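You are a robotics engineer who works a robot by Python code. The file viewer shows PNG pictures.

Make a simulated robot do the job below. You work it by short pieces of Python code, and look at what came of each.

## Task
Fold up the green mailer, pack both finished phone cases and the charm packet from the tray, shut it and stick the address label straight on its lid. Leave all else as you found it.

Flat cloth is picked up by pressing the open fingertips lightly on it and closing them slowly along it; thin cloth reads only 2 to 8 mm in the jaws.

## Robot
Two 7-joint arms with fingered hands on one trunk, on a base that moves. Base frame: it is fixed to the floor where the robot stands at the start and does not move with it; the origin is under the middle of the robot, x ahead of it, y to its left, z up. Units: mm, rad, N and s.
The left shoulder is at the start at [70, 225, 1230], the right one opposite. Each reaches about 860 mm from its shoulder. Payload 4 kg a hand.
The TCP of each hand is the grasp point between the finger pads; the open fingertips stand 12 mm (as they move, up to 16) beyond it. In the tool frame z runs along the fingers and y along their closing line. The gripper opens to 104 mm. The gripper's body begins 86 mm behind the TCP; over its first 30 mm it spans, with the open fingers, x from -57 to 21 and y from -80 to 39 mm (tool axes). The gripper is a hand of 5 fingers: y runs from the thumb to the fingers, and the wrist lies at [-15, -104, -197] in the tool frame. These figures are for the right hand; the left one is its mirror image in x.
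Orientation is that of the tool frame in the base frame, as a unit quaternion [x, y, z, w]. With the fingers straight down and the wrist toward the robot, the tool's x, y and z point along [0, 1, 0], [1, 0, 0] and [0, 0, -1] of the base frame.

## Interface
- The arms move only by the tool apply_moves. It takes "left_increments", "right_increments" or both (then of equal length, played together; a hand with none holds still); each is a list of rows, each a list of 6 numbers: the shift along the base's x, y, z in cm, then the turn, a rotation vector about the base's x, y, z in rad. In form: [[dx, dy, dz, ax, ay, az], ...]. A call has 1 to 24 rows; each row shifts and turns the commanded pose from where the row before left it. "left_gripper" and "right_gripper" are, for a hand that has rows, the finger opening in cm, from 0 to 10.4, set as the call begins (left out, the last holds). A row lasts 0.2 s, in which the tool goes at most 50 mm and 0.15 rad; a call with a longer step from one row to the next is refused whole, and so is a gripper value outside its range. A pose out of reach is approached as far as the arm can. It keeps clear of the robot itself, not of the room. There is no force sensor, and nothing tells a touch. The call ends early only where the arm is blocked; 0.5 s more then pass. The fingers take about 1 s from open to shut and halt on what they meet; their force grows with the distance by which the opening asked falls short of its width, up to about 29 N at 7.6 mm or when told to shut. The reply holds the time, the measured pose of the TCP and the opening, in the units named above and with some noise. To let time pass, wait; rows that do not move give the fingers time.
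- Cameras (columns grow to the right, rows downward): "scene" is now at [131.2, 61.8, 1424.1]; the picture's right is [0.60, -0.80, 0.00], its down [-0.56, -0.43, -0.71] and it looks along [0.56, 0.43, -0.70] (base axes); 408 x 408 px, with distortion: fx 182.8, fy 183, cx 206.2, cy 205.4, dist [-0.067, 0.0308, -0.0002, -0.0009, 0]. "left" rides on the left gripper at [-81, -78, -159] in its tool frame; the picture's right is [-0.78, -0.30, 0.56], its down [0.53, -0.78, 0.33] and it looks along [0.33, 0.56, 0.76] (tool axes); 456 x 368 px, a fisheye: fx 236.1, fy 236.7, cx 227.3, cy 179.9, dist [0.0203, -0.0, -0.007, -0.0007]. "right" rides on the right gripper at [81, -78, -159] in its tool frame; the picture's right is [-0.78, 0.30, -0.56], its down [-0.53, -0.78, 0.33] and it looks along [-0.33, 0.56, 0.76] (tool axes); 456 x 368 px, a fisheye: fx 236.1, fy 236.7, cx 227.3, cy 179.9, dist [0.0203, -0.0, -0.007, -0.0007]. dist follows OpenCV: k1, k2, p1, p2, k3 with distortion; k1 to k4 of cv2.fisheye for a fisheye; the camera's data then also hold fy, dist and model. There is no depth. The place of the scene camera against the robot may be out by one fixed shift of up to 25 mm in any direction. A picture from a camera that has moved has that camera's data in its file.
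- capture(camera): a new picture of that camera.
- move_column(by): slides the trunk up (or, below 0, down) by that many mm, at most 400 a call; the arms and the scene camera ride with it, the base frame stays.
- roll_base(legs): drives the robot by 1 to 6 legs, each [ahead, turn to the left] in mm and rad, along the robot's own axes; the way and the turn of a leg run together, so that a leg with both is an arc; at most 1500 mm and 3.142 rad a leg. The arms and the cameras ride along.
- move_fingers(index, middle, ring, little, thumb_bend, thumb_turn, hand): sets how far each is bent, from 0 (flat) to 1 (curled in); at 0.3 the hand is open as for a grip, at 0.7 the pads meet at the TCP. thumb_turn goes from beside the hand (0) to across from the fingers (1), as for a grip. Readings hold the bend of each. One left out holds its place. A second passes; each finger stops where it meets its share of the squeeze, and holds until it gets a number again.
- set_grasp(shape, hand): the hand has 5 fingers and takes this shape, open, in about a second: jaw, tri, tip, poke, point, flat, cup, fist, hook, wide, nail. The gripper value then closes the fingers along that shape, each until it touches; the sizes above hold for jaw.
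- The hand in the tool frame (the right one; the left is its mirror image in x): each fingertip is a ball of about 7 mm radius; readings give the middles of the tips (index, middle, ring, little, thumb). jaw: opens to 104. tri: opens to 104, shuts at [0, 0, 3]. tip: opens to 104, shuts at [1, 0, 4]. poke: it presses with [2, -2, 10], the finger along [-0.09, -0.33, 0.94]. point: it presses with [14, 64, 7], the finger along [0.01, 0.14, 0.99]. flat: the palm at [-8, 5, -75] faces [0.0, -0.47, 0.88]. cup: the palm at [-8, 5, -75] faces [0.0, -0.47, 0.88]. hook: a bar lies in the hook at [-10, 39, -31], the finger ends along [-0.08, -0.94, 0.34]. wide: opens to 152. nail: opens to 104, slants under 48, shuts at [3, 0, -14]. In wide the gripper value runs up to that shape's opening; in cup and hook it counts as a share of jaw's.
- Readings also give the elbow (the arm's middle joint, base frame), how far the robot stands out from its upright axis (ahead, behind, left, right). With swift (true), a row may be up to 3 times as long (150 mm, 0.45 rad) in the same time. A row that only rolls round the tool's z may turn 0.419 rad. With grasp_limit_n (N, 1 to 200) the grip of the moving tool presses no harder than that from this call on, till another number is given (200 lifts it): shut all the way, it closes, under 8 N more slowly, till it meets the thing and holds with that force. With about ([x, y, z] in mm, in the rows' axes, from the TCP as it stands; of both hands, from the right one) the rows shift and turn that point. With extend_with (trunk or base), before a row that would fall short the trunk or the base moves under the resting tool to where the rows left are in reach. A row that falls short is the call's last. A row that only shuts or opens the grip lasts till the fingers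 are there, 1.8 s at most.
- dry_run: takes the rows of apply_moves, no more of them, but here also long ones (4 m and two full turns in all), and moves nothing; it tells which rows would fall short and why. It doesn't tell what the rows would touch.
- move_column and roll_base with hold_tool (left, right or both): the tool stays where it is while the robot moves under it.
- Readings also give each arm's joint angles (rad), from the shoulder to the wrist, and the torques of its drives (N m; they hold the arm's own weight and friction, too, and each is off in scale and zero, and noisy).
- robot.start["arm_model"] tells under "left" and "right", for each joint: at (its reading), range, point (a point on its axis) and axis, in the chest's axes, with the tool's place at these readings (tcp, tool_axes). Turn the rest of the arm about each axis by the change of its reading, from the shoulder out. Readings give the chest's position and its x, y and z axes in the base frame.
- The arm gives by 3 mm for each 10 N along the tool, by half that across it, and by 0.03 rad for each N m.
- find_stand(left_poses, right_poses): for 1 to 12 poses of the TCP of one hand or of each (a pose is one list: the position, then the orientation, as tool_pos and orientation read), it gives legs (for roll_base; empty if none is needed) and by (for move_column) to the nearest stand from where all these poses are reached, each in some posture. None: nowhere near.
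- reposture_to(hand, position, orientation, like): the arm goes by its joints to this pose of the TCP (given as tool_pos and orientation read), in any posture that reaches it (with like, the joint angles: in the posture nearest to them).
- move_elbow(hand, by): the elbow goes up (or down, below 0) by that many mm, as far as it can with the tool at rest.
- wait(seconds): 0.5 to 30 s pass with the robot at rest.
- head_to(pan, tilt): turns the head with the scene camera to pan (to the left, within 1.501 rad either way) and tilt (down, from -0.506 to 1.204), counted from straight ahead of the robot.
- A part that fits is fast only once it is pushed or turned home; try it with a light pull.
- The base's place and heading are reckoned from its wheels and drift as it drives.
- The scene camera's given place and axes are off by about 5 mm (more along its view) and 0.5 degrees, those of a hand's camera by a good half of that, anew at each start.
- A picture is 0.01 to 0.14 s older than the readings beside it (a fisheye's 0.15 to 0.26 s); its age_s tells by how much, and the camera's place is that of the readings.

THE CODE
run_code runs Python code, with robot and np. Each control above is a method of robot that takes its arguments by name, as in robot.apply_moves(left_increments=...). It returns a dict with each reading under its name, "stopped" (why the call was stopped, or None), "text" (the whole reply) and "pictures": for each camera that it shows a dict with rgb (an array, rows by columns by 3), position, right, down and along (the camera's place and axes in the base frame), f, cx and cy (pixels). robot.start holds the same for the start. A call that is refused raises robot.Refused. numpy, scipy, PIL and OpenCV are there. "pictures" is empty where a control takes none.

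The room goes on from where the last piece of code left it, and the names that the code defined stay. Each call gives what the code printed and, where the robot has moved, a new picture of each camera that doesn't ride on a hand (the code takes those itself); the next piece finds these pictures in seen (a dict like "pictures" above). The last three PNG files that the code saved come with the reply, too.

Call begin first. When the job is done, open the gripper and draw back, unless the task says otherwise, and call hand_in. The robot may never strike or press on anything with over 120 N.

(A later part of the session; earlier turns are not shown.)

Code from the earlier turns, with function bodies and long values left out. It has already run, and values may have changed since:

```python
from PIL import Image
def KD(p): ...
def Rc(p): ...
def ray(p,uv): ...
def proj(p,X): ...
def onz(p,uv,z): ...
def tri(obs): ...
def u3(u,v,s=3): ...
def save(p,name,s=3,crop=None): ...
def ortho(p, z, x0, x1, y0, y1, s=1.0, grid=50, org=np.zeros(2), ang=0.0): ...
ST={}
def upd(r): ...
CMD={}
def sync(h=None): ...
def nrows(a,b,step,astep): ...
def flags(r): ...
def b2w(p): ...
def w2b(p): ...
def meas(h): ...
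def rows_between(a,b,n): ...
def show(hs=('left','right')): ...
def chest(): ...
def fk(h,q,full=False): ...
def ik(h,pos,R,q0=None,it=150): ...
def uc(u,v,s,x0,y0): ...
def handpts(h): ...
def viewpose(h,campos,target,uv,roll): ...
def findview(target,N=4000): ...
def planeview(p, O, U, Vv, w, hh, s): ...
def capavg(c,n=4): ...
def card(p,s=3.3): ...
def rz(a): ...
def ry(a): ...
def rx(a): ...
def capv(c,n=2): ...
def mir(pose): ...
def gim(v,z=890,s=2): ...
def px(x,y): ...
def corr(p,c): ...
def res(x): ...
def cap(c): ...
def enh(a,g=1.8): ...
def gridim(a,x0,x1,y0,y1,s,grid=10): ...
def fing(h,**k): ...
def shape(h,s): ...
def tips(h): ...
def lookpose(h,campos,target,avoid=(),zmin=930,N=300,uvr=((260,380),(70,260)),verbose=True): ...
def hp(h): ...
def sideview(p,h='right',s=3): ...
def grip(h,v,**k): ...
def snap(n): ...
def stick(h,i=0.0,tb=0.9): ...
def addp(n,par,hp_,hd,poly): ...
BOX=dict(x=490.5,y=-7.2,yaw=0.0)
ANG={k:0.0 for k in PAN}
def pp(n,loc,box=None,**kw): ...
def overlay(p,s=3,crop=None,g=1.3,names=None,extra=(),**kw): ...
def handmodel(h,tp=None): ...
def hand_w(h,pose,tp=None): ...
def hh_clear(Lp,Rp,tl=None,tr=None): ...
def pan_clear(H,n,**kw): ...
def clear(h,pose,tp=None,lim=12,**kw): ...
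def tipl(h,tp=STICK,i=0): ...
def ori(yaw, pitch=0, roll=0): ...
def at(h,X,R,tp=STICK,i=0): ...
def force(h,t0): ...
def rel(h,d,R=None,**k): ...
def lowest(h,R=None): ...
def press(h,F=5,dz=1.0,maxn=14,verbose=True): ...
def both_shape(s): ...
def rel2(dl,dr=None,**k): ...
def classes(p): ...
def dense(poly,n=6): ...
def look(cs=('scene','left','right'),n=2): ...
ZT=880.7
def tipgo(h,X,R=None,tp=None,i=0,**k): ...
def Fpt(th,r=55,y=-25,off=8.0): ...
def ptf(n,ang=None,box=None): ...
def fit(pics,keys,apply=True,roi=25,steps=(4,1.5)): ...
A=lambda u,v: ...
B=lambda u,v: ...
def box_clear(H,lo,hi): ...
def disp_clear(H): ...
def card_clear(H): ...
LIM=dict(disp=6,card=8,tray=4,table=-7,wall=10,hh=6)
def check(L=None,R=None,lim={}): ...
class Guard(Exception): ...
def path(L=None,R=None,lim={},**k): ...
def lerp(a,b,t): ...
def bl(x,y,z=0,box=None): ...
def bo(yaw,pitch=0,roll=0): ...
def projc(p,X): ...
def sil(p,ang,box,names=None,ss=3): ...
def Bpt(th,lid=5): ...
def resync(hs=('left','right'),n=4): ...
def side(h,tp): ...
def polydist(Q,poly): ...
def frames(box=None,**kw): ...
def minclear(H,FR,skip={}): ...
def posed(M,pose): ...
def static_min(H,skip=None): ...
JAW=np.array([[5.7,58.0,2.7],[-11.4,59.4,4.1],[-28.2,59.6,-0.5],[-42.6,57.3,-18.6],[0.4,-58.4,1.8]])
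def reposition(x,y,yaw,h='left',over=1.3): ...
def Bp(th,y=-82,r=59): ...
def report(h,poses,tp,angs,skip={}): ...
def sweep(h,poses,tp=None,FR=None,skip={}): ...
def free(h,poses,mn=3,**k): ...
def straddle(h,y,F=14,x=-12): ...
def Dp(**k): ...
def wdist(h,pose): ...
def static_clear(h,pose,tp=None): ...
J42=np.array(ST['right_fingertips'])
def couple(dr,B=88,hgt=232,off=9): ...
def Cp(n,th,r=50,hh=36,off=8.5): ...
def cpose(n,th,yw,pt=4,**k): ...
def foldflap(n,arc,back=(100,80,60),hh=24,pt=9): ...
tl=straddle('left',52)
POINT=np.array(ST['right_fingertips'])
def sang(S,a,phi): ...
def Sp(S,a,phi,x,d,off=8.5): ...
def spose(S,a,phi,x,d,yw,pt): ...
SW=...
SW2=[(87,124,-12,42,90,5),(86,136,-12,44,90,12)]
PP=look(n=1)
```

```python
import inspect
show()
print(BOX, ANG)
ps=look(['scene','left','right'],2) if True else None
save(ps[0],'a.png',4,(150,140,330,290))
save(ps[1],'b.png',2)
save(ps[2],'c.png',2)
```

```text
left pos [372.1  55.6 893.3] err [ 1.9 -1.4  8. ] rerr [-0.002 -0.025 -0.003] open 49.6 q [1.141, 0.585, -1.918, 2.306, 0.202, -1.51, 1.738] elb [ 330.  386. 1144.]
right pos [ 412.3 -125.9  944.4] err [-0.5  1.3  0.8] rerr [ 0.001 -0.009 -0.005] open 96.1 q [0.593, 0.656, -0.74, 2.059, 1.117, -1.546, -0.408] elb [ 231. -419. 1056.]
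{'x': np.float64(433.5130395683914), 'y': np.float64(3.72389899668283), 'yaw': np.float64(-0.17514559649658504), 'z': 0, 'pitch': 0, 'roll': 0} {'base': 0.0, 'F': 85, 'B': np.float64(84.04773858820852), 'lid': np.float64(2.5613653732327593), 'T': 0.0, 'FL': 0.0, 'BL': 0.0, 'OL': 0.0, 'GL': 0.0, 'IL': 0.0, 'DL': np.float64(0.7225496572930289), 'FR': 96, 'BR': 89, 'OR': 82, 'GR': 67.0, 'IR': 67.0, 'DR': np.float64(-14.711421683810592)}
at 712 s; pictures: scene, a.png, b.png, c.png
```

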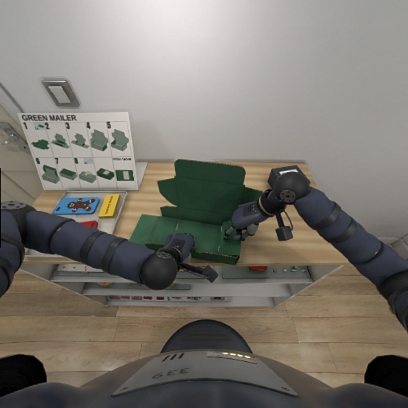

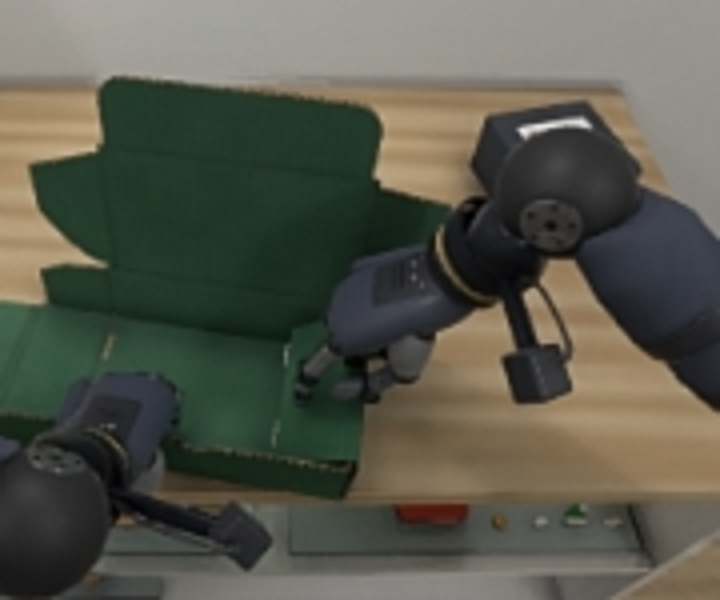

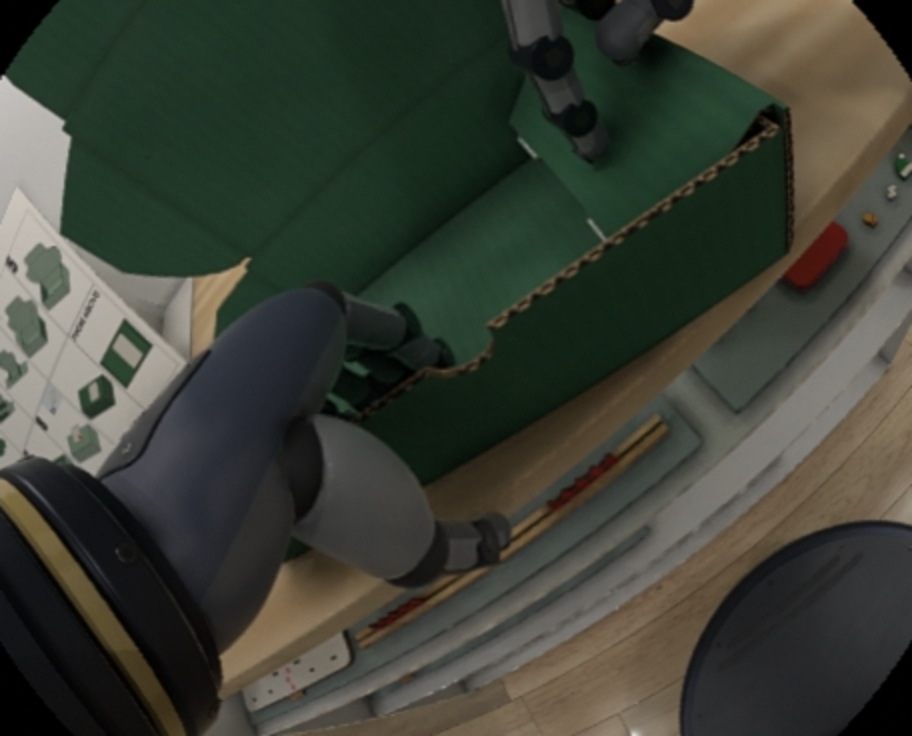

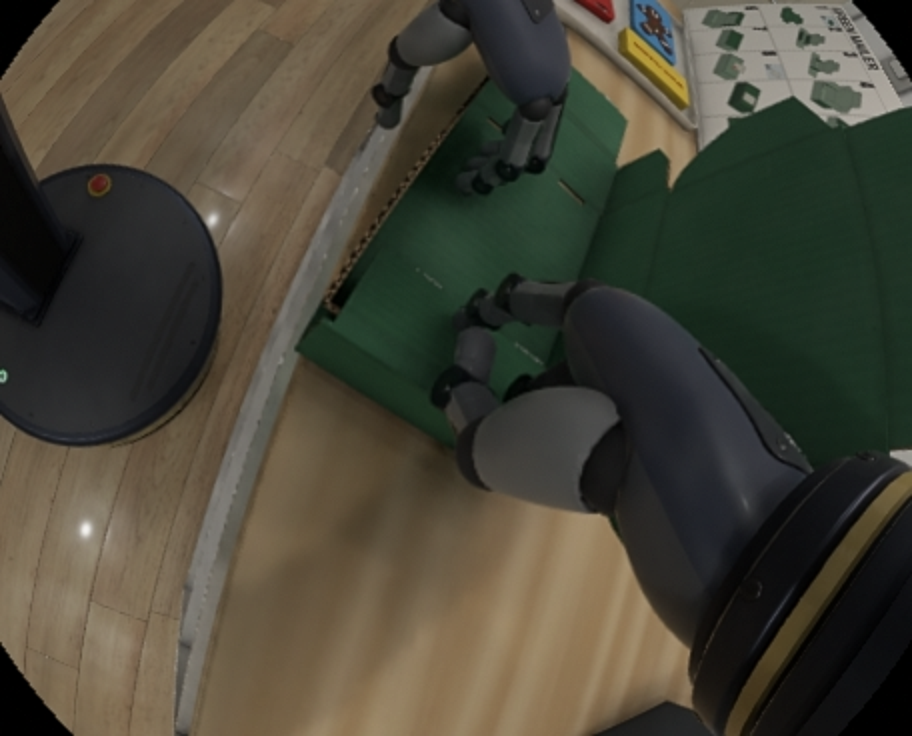

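```python
P=[spose('R',87,124,-12,42,90,5),spose('R',88,108,-12,40,90,-8),spose('R',85,92,-12,38,90,-20),spose('R',72,88,-12,36,90,-28),spose('R',58,80,-12,34,90,-35)]
P.append((P[-1][0]+rz(BOX['yaw']).apply([0,-25,45]),P[-1][1]))
path(R=P,step=10,astep=0.08)
upd(robot.wait(seconds=1))
ps=look()
ANG.update(sang('R',62,88))
save(overlay(ps[0],4,(150,140,330,290)),'a.png') if False else overlay(ps[0],4,(150,140,330,290)).save('a.png')
overlay(ps[1],2).save('b.png'); overlay(ps[2],2).save('c.png'); show()
```

```text
left pos [371.7  55.4 893.5] err [ 1.5 -1.7  8.2] rerr [-0.003 -0.025 -0.   ] open 49.6 q [1.138, 0.586, -1.92, 2.304, 0.199, -1.506, 1.74] elb [ 327.  390. 1143.]
right pos [ 399.5 -196.2  985.5] err [-1.   0.9 -0.2] rerr [-0.003 -0.009 -0.007] open 0.0 q [-0.037, 0.885, -0.087, 1.937, 2.037, -1.126, -1.269] elb [  82. -479. 1059.]
at 718 s; pictures: scene, a.png, b.png, c.png
```

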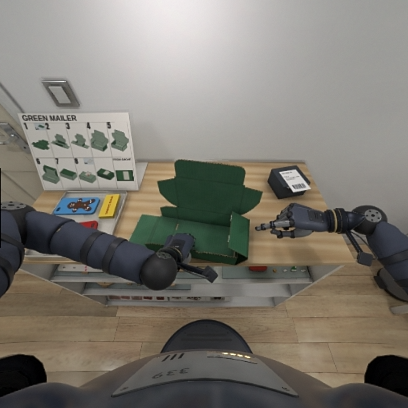

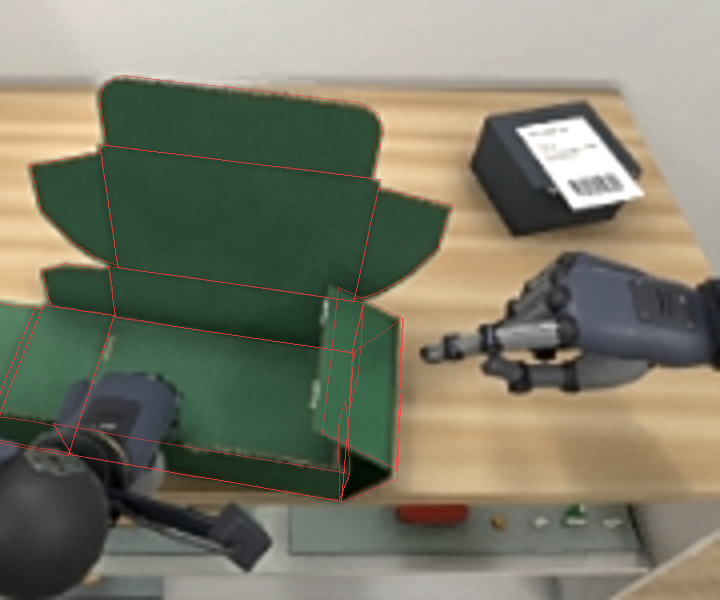

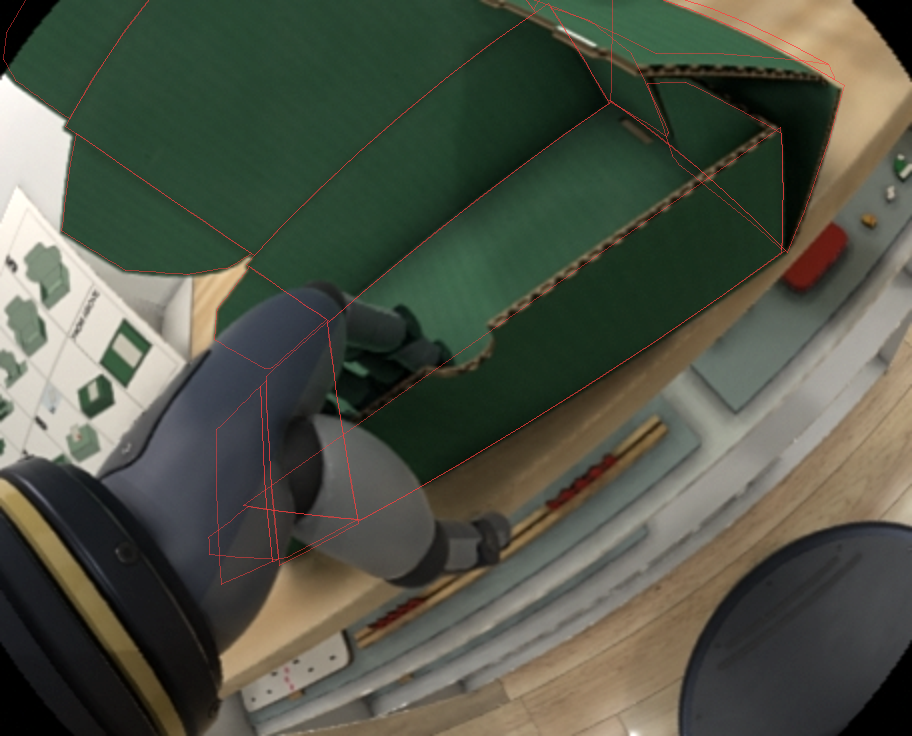

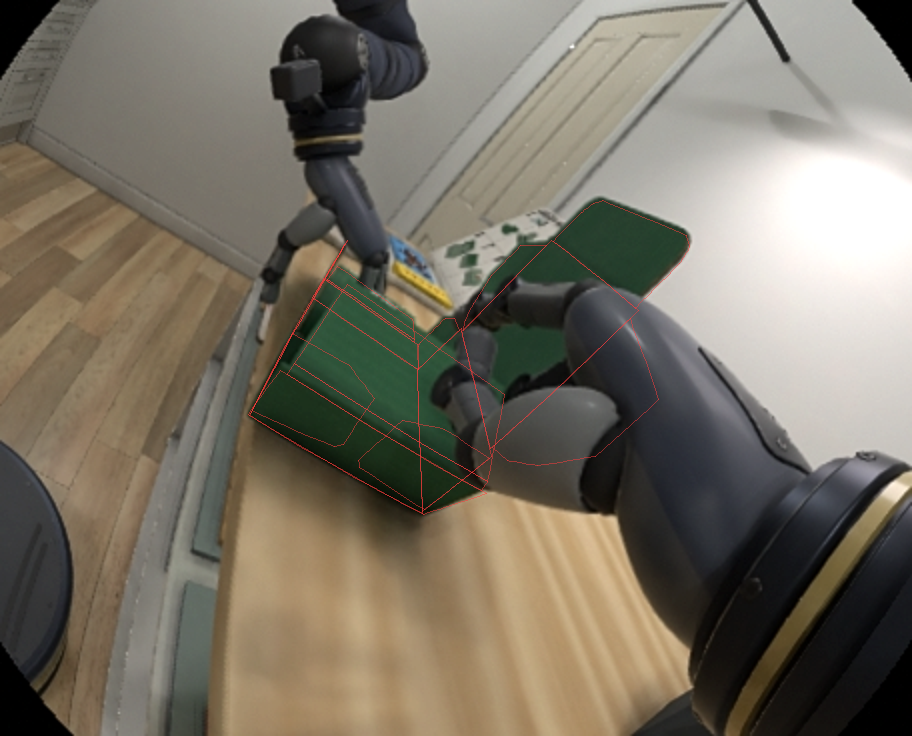

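```python
ANG.update(sang('R',64,96))
def jawtp(op):
    # fingertips (right-hand coordinates) of the jaw for an opening in mm
    SH=np.array([[6,7,4],[-11,7,4],[-27,8,0],[-42,10,-12],[0,-8,3]],float)
    xs=[0,42,104]; T=np.stack([SH,J42,JAW])
    return np.array([[np.interp(op,xs,T[:,i,j]) for j in range(3)] for i in range(5)])
def wpt(S,u,z,x): 
    s=1 if S=='L' else -1
    return bl(x,s*(111.5-u),z-1.3)
def ppose(S,u,z,pt,op,x=-9):
    h='left' if S=='L' else 'right'; s=-1 if h=='left' else 1
    return at(h,wpt(S,u,z,x),bo(90*s,pt),jawtp(op),4)
PN=[(-60,85,-42,47),(-40,60,-42,47),(-22,54,-40,47),(-8,52,-35,47),(-8,52,-20,47),(-8,48,-5,47),(-8,44,0,47)]
AN=[(64,96),(64,96),(76,96),(90,96),(90,104),(90,124),(90,130)]
report('right',[ppose('R',*p) for p in PN],jawtp(47),[sang('R',*a) for a in AN])
print(CMD['right'][0],ppose('R',*PN[0])[0])
```

```text
{'OR': 64, 'GR': 48.0, 'IR': 48.0} pan 28.0 ('IR', 70) stat 79.3 hh 136 [-0.03  0.63 -0.05  1.96  1.9  -1.2  -1.2 ] 0.0
{'OR': 64, 'GR': 48.0, 'IR': 48.0} pan 1.7 ('OR', 70) stat 54.3 hh 127 [-0.02  0.59 -0.12  1.92  1.86 -1.17 -1.25] 0.0
{'OR': 76, 'GR': 48.0, 'IR': 48.0} pan -0.0 ('OR', 70) stat 48.3 hh 107 [ 0.02  0.6  -0.2   1.93  1.8  -1.1  -1.21] 0.0
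{'OR': 90, 'GR': 48.0, 'IR': 48.0} pan -0.3 ('OR', 70) stat 46.3 hh 90 [ 0.11  0.67 -0.35  1.96  1.73 -1.   -1.1 ] 0.0
{'OR': 90, 'GR': 52.0, 'IR': 52.0} pan -0.3 ('OR', 70) stat 46.3 hh 83 [ 0.33  0.77 -0.6   2.04  1.47 -1.   -0.76] 0.0
{'OR': 90, 'GR': 62.0, 'IR': 62.0} pan -0.3 ('OR', 70) stat 42.3 hh 71 [ 0.65  0.8  -0.95  2.05  1.29 -1.05 -0.45] 0.0
{'OR': 90, 'GR': 65.0, 'IR': 65.0} pan -0.3 ('OR', 70) stat 37.2 hh 67 [ 0.74  0.78 -1.06  2.04  1.24 -1.09 -0.37] 0.0
[ 400.418 -197.068  985.699] [ 398.035 -142.134  990.067]
at 718 s; pictures: none, as the robot has not moved
```

```python
rel('right',[0,-15,35],step=25)
shape('right','jaw'); robot.wait(seconds=0.8); grip('right',4.7); upd(robot.wait(seconds=1.0))
print(np.array(ST['right_fingertips']).round(1), jawtp(47).round(1))
free('right',[ppose('R',*PN[0])],step=20)
t0=np.array(ST['right_joint torques'])
for p in PN[1:]:
    path(R=[ppose('R',*p)],step=8,astep=0.06); print(p,(meas('right')[0]-CMD['right'][0]).round(1),ST['right_opening'],force('right',t0).round(1))
ANG.update(sang('R',90,130))
ps=look()
overlay(ps[0],4,(150,140,330,290)).save('a.png')
overlay(ps[1],2).save('b.png'); save(ps[2],'c.png',2); show()
```

```text
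[[  6.4  30.2   4.1]
 [-10.8  29.8   4. ]
 [-26.7  31.1  -0.2]
 [-41.8  33.5 -11.5]
 [ -0.2 -32.7   3. ]] [[  6.7  30.7   3.7]
 [-10.3  30.6   3.6]
 [-27.6  31.4   0.9]
 [-43.   33.3 -12.7]
 [ -0.5 -31.6   2.6]]
(-40, 60, -42, 47) [-1.3  0.2  1. ] 46.9 [ 0.5 -2.7  0.5]
(-22, 54, -40, 47) [-0.7  0.7  0.4] 47.2 [-0.7 -3.9 -0.1]
(-8, 52, -35, 47) [-2.  -0.6  1.2] 46.8 [-2.3 -8.4  3.2]
(-8, 52, -20, 47) [0.8 0.2 0. ] 47.7 [-3.4 -6.5  2.9]
(-8, 48, -5, 47) [-1.4  0.   0.4] 46.9 [-2.9 -4.3  0.9]
(-8, 44, 0, 47) [-0.6  0.6  1.3] 47.8 [-4.  -5.4  3.1]
left pos [370.8  56.  892.5] err [ 0.6 -1.1  7.2] rerr [ 0.    -0.025 -0.   ] open 50.1 q [1.14, 0.585, -1.918, 2.304, 0.201, -1.508, 1.738] elb [ 327.  391. 1147.]
right pos [408.1 -80.6 929.9] err [-0.7  0.7  1.3] rerr [-0.006 -0.009 -0.002] open 47.1 q [0.504, 0.639, -0.744, 2.049, 1.129, -1.321, -0.459] elb [ 215. -415. 1040.]
at 733 s; pictures: scene, a.png, b.png, c.png
```

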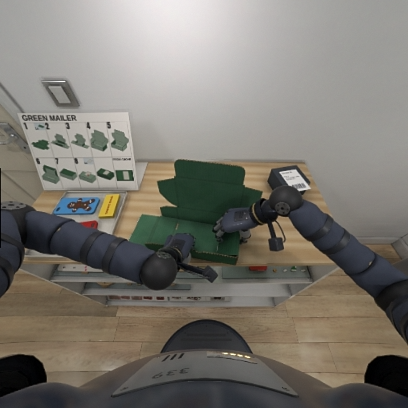

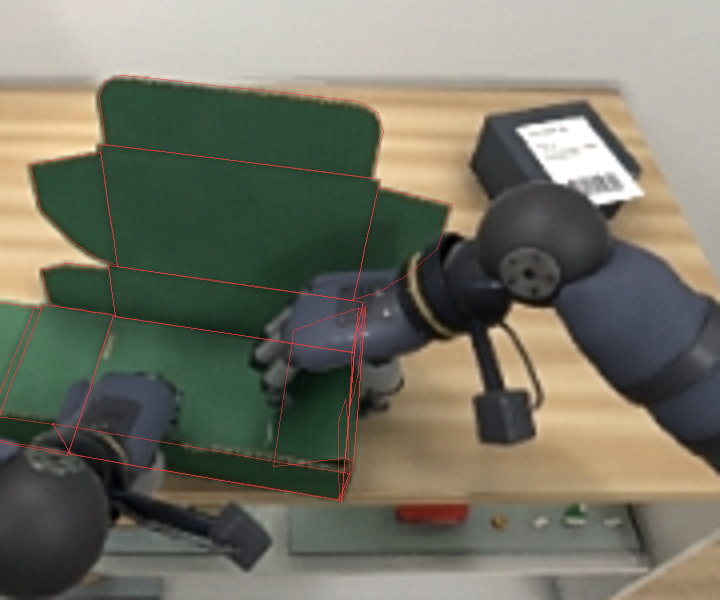

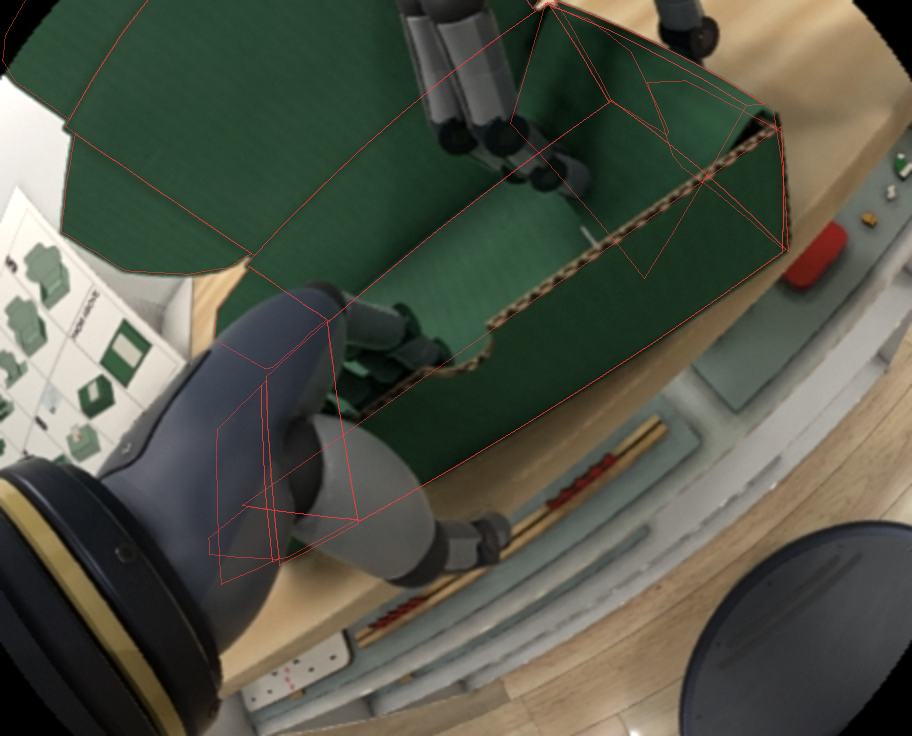

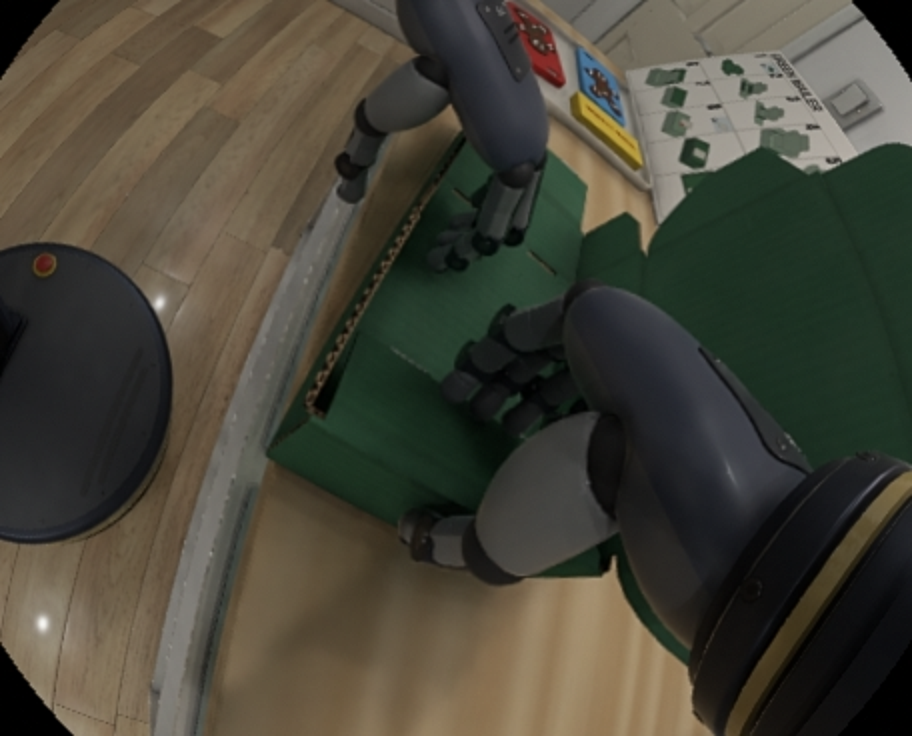

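```python
for z,op in [(39,39),(35,31),(32,23),(31,15)]:
    path(R=[ppose('R',-8.3,z,0,op)],step=5); grip('right',op/10); upd(robot.wait(seconds=0.5))
    print(z,op,(meas('right')[0]-CMD['right'][0]).round(1),ST['right_opening'],force('right',t0).round(1),np.array(ST['right_fingertips'])[[0,1,2,4],1])
ANG.update(sang('R',90,172))
ps=look()
save(ps[0],'a.png',4,(150,140,330,290))
save(ps[1],'b.png',2); save(ps[2],'c.png',2); show()
```

```text
39 39 [ 0.5 -2.1  0.6] 37.0 [-4.1 -6.1  1.7] [ 24.6  25.9  21.7 -25.8]
35 31 [ 0.  -0.6  0.6] 30.4 [-3.9 -6.6  2.2] [ 22.   21.9  19.5 -21.8]
32 23 [ 0.2 -0.6  0.9] 25.9 [-3.8 -5.   2.5] [ 19.1  20.5  18.4 -18.2]
31 15 [ 0.2 -0.1  1.6] 18.8 [-2.8 -3.9  2.7] [ 17.8  17.   16.5 -15.4]
left pos [370.   56.3 892.2] err [-0.2 -0.8  6.9] rerr [ 0.001 -0.027 -0.   ] open 50.2 q [1.14, 0.585, -1.918, 2.304, 0.202, -1.513, 1.738] elb [ 326.  385. 1143.]
right pos [406.6 -97.4 917.5] err [ 0.3 -0.1  1.6] rerr [-0.002 -0.008  0.   ] open 19.2 q [0.463, 0.684, -0.726, 2.044, 1.152, -1.283, -0.51] elb [ 198. -427. 1041.]
at 743 s; pictures: scene, a.png, b.png, c.png
```

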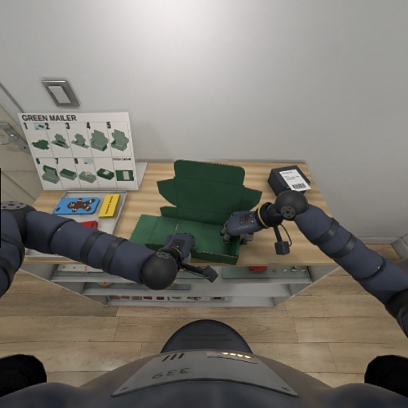

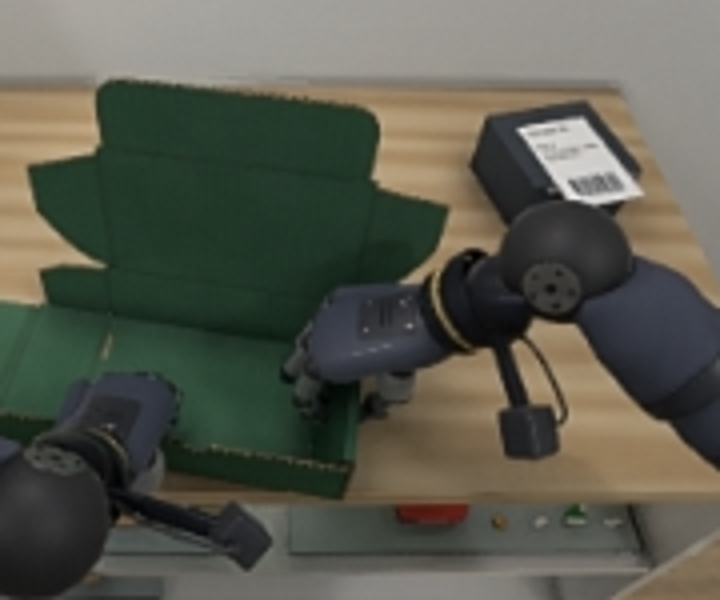

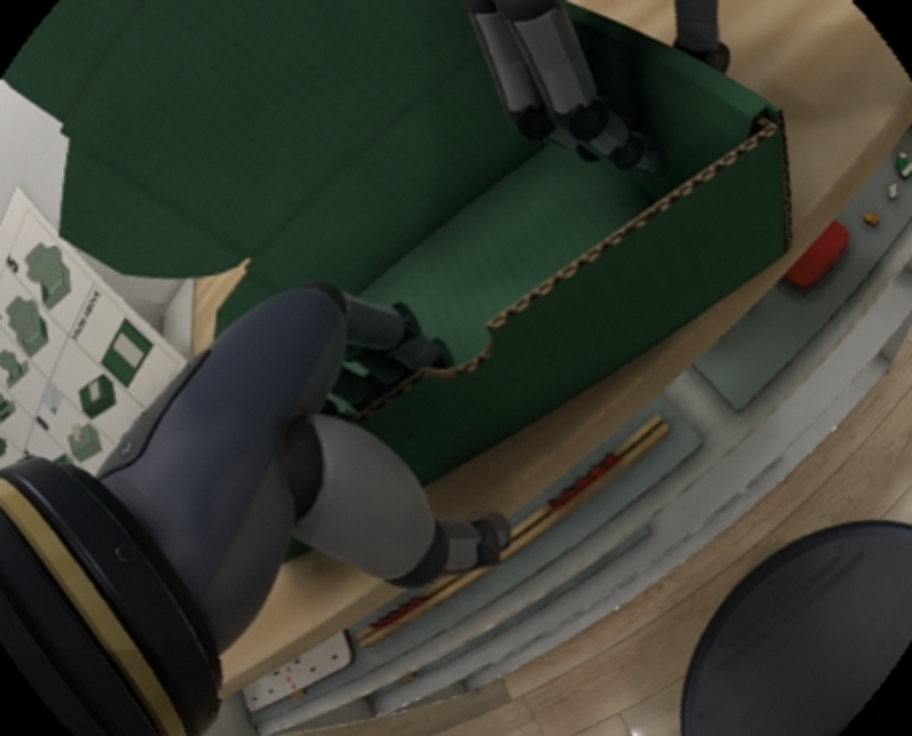

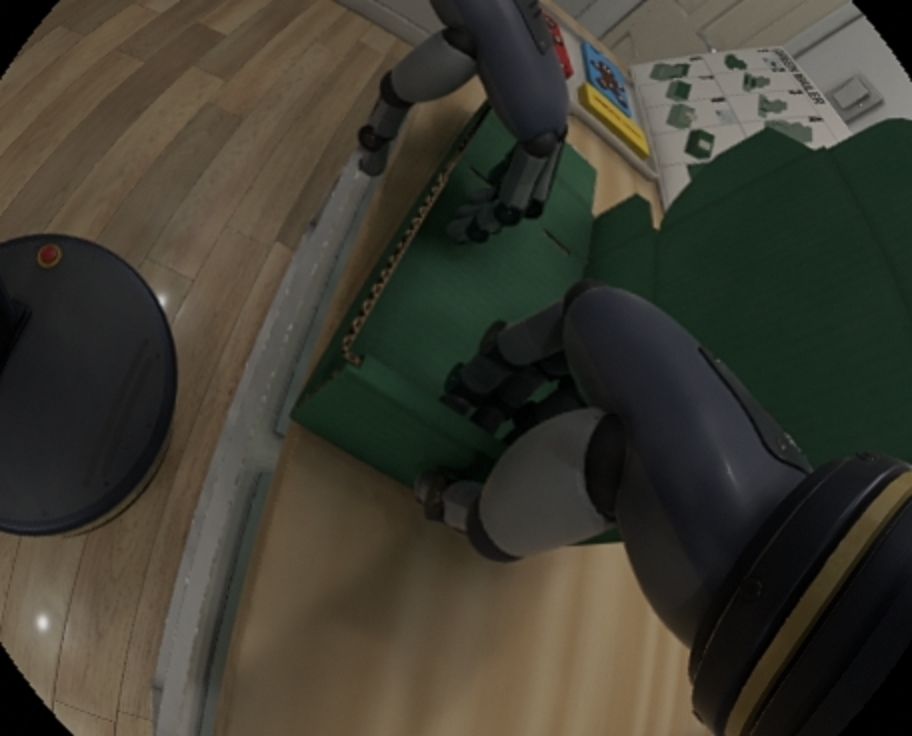

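```python
for z,op,g in [(30,11,9),(30,9,3)]:
    path(R=[ppose('R',-8.3,z,0,op)],step=5); grip('right',g/10); upd(robot.wait(seconds=0.8))
    print(z,op,(meas('right')[0]-CMD['right'][0]).round(1),ST['right_opening'],force('right',t0).round(1),np.array(ST['right_fingertips'])[[0,1,2,4],1])
ANG.update(sang('R',90,180))
ps=look()
save(ps[0],'a.png',4,(150,140,330,290))
save(ps[1],'b.png',2); save(ps[2],'c.png',2); show()
```

```text
30 11 [0.1 0.4 2.1] 16.3 [-3.5 -2.6  5.6] [ 15.   14.4  15.  -12.4]
30 9 [-1.4  0.9  2.1] 15.5 [-3.8 -3.9  4.1] [ 13.9  14.2  13.5 -11.6]
left pos [370.1  56.1 892.2] err [-0.1 -0.9  6.9] rerr [ 0.003 -0.026  0.001] open 49.9 q [1.14, 0.585, -1.918, 2.304, 0.202, -1.511, 1.738] elb [ 326.  385. 1143.]
right pos [404.4 -99.8 916.8] err [-1.5  0.5  1.9] rerr [-0.002 -0.008  0.002] open 15.1 q [0.457, 0.695, -0.723, 2.046, 1.159, -1.278, -0.518] elb [ 200. -431. 1041.]
at 750 s; pictures: scene, a.png, b.png, c.png
```

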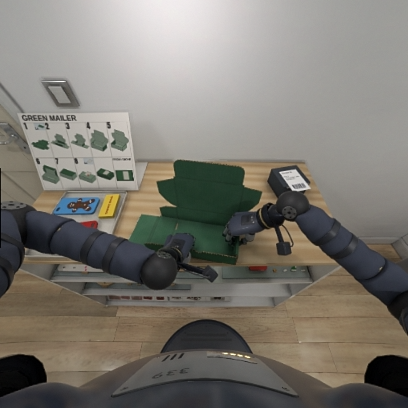

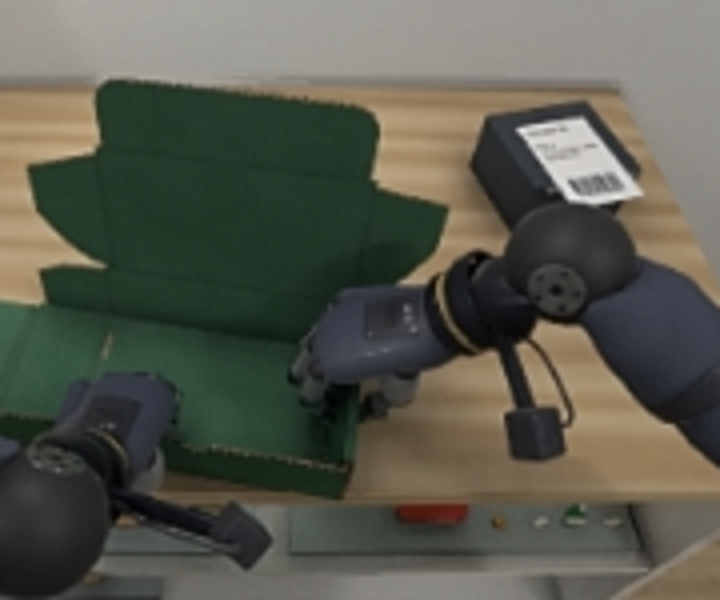

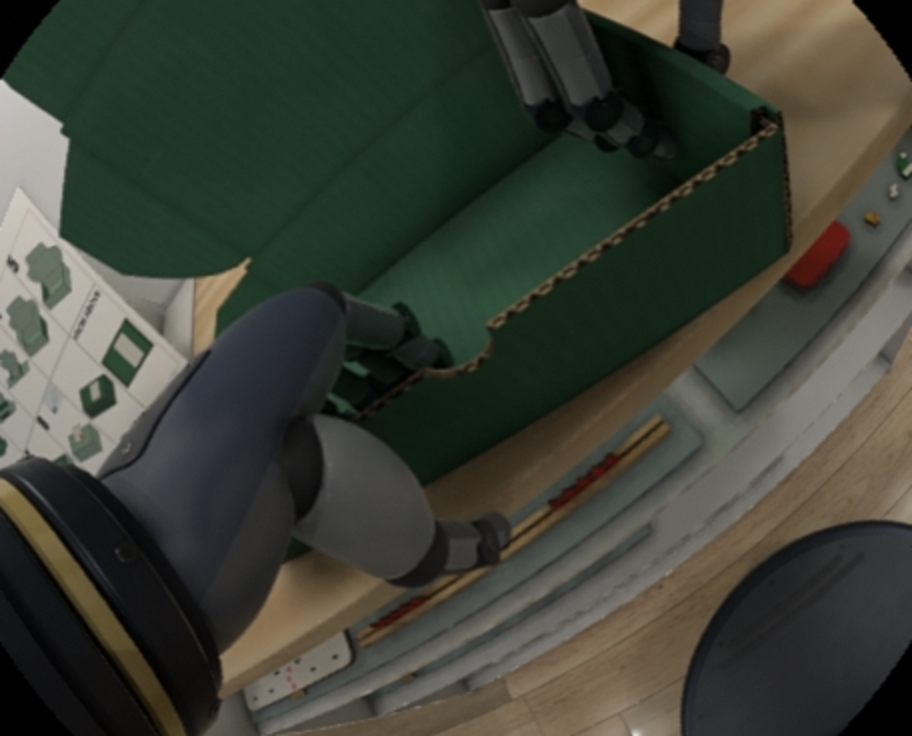

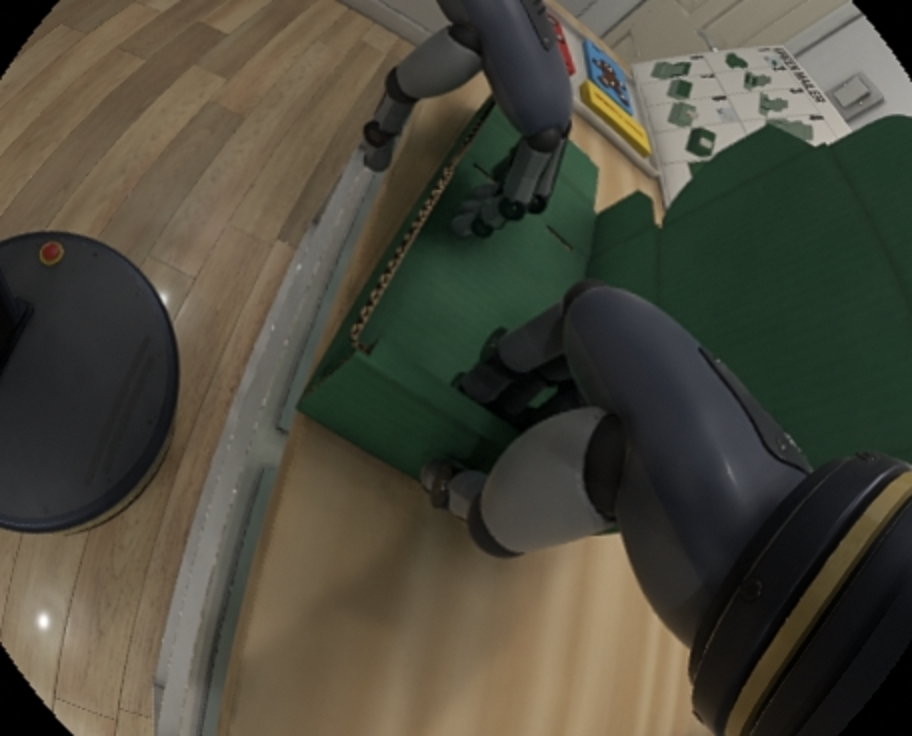

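```python
grip('right',0); upd(robot.wait(seconds=0.8)); print(ST['right_opening'],np.array(ST['right_fingertips']).round(1))
grip('right',4.0); upd(robot.wait(seconds=0.8)); print(ST['right_opening'])
ps=look()
overlay(ps[0],4,(150,140,330,290)).save('a.png')
save(ps[1],'b.png',2); save(ps[2],'c.png',2); show()
```

```text
11.8 [[  7.5  10.7   2.6]
 [ -9.5  11.3   2.3]
 [-26.4  11.6  -0.3]
 [-42.5  12.1 -12.1]
 [ -0.2  -7.9   1.1]]
41.0
left pos [370.2  56.5 892.4] err [ 0.  -0.5  7.1] rerr [ 0.001 -0.027  0.001] open 49.7 q [1.14, 0.583, -1.918, 2.304, 0.202, -1.513, 1.738] elb [ 327.  386. 1147.]
right pos [405.6 -99.2 915.6] err [-0.2  1.1  0.7] rerr [-0.003 -0.007 -0.002] open 41.0 q [0.456, 0.691, -0.724, 2.044, 1.154, -1.276, -0.517] elb [ 199. -425. 1037.]
at 754 s; pictures: scene, a.png, b.png, c.png
```

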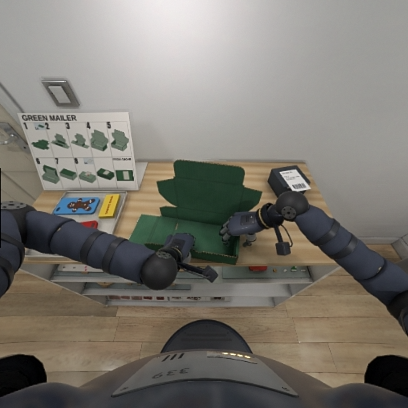

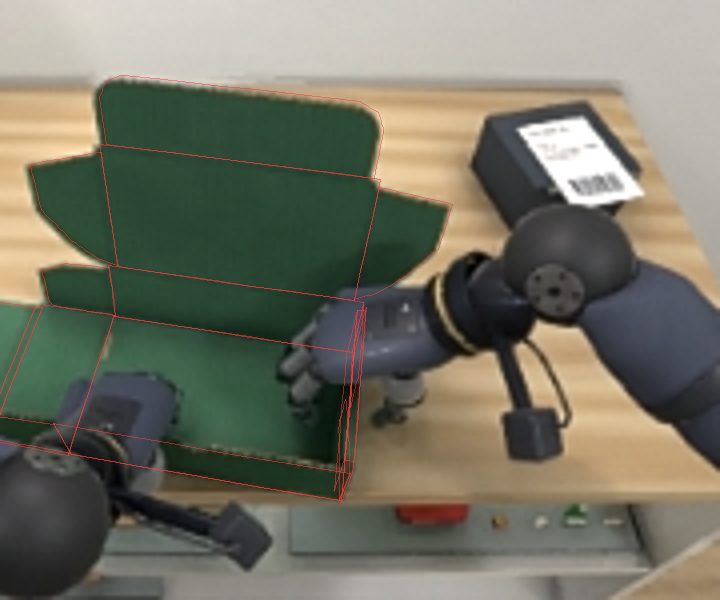

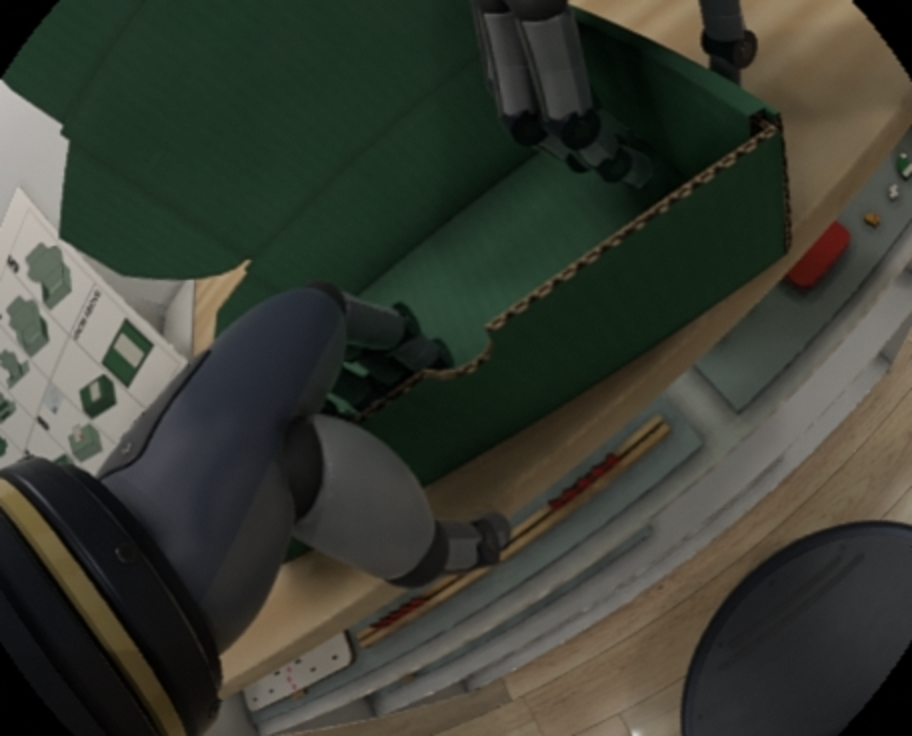

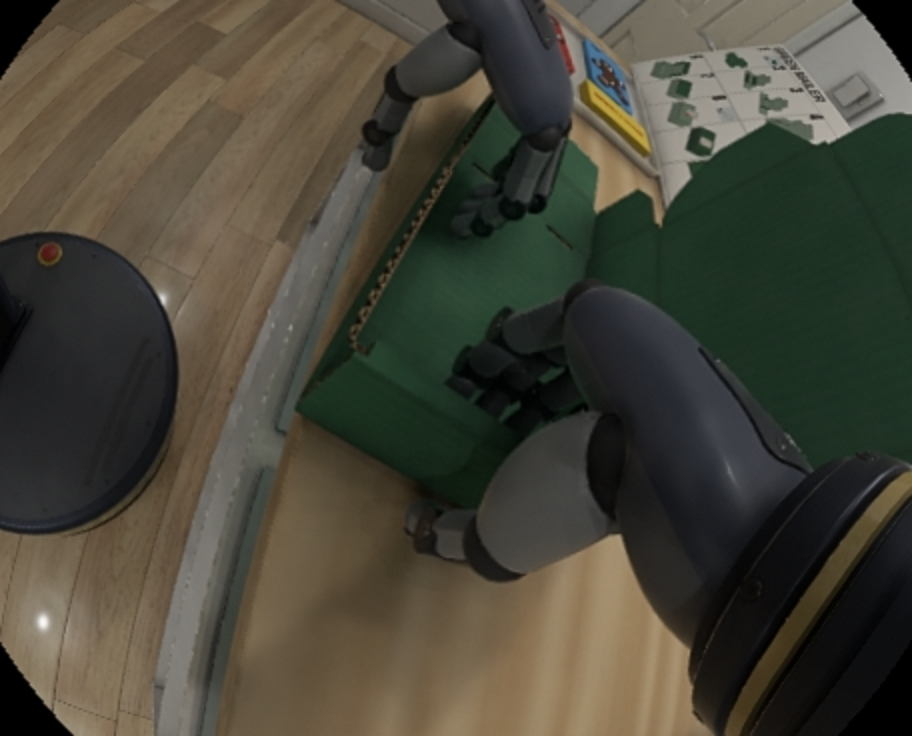

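```python
rel('right',[0,0,75],step=15)
rel('right',[-10,-70,40],step=25)
rel('left',[0,0,14],step=7); rel('left',[0,0,75],step=15)
resync()
ANG.update(FR=90,BR=90)
ps=look()
fit(ps,['x','y','yaw','B','lid','DR','DL'])
overlay(ps[0],4,(150,140,330,290)).save('a.png')
enh_=lambda im,g=0.6: Image.fromarray((255*(np.array(im)/255.)**g).astype(np.uint8))
save(ps[1],'b.png',2); enh_(Image.open('b.png').convert('RGB')).save('b.png'); overlay(ps[2],2).save('c.png'); show()
```

```text
resync right [1.9 2.2 0.6]
fit 2043 -> 980 {'x': 434.4, 'y': 5.6, 'yaw': -0.17, 'B': 85.5, 'lid': 2.0, 'DR': -12.3, 'DL': 1.1}
left pos [369.8  57.1 974.7] err [-0.  0. -0.] rerr [0. 0. 0.] open 49.7 q [1.29, 0.597, -1.765, 2.454, 0.475, -1.632, 1.698] elb [ 343.  391. 1186.]
right pos [ 397.7 -168.1 1030.6] err [ 0. -0.  0.] rerr [-0.    -0.001  0.   ] open 41.0 q [0.567, 0.899, -0.499, 2.196, 1.485, -1.442, -0.461] elb [ 200. -481. 1102.]
at 761 s; pictures: scene, a.png, b.png, c.png
```

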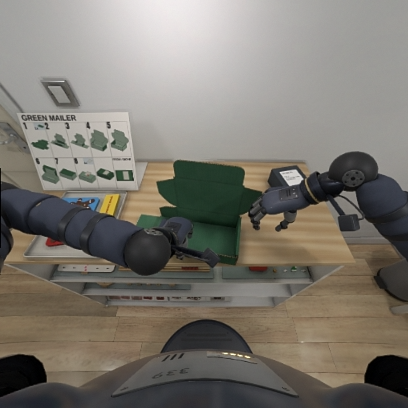

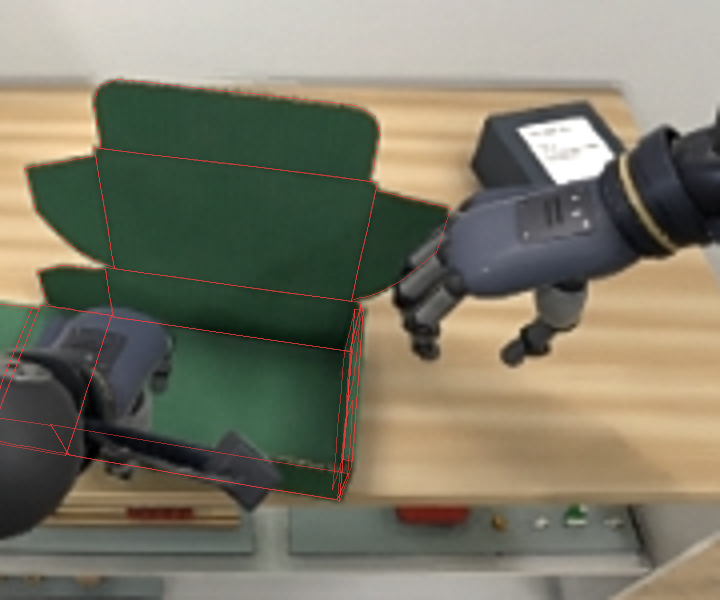

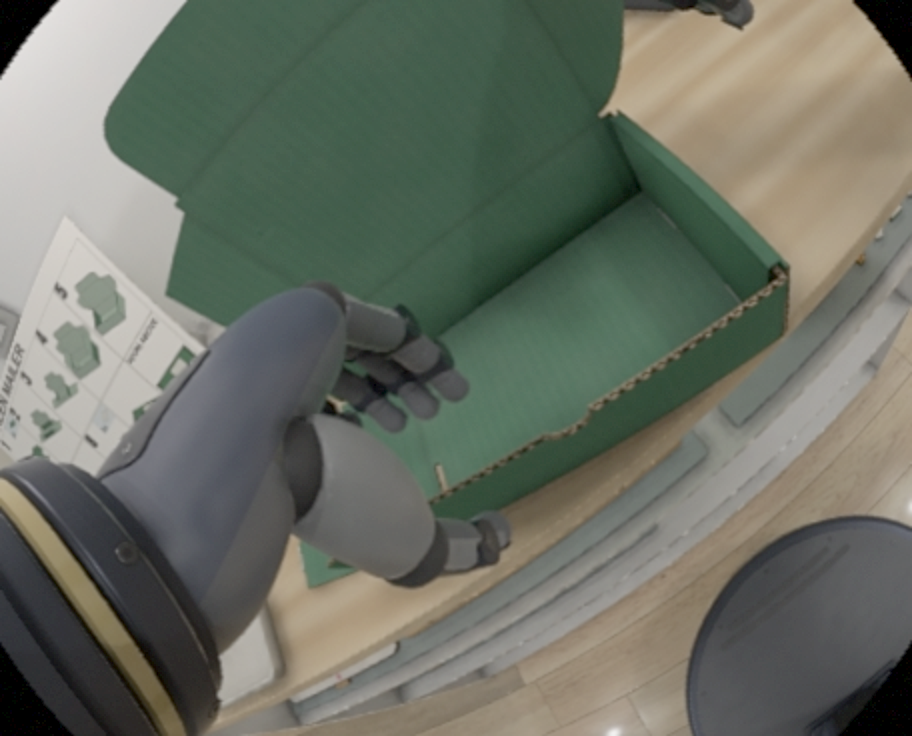

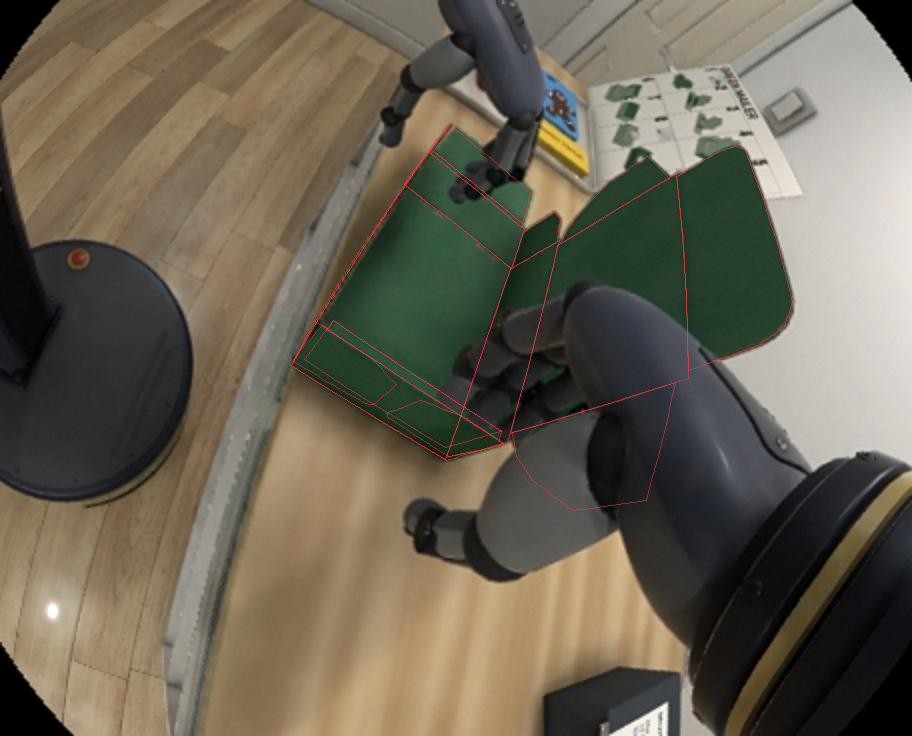

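```python
print(LIM); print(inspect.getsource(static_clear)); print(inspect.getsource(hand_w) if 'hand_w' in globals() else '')
B0=dict(BOX)
QL=np.array([0.593,0.656,-0.74,2.059,1.117,-1.546,-0.408])
for y in (-5,-50):
    BOX.update(x=434,y=y,yaw=0.18)
    print('y',y)
    for s in SW[:6:2]+SW[6::2]:
        ps_=spose('L',*s); H=posed(handmodel('left',side('left',POINT)),ps_)
        q,e,ea,_=ik('left',*ps_)
        tr=H[(H[:,1]+H[:,3]>325)&(H[:,0]+H[:,3]>365)]
        print(s,ps_[0].round(),'over tray min z',(tr[:,2]-tr[:,3]-ZT).min().round() if len(tr) else None,q.round(2),round(e,1),round(wdist('left',*ps_)) if True else '')
BOX.update(B0)
```

```text
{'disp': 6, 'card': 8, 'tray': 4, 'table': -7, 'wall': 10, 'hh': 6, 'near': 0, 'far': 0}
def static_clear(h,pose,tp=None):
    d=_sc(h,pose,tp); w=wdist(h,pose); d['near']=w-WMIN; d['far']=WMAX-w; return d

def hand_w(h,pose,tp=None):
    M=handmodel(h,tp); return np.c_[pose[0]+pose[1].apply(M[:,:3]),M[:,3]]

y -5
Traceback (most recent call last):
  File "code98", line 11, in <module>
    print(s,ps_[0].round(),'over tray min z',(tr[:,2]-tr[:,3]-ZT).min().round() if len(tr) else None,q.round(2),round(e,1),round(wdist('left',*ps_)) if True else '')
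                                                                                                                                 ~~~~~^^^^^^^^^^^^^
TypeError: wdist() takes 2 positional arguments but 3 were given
at 761 s; pictures: none, as the robot has not moved
```

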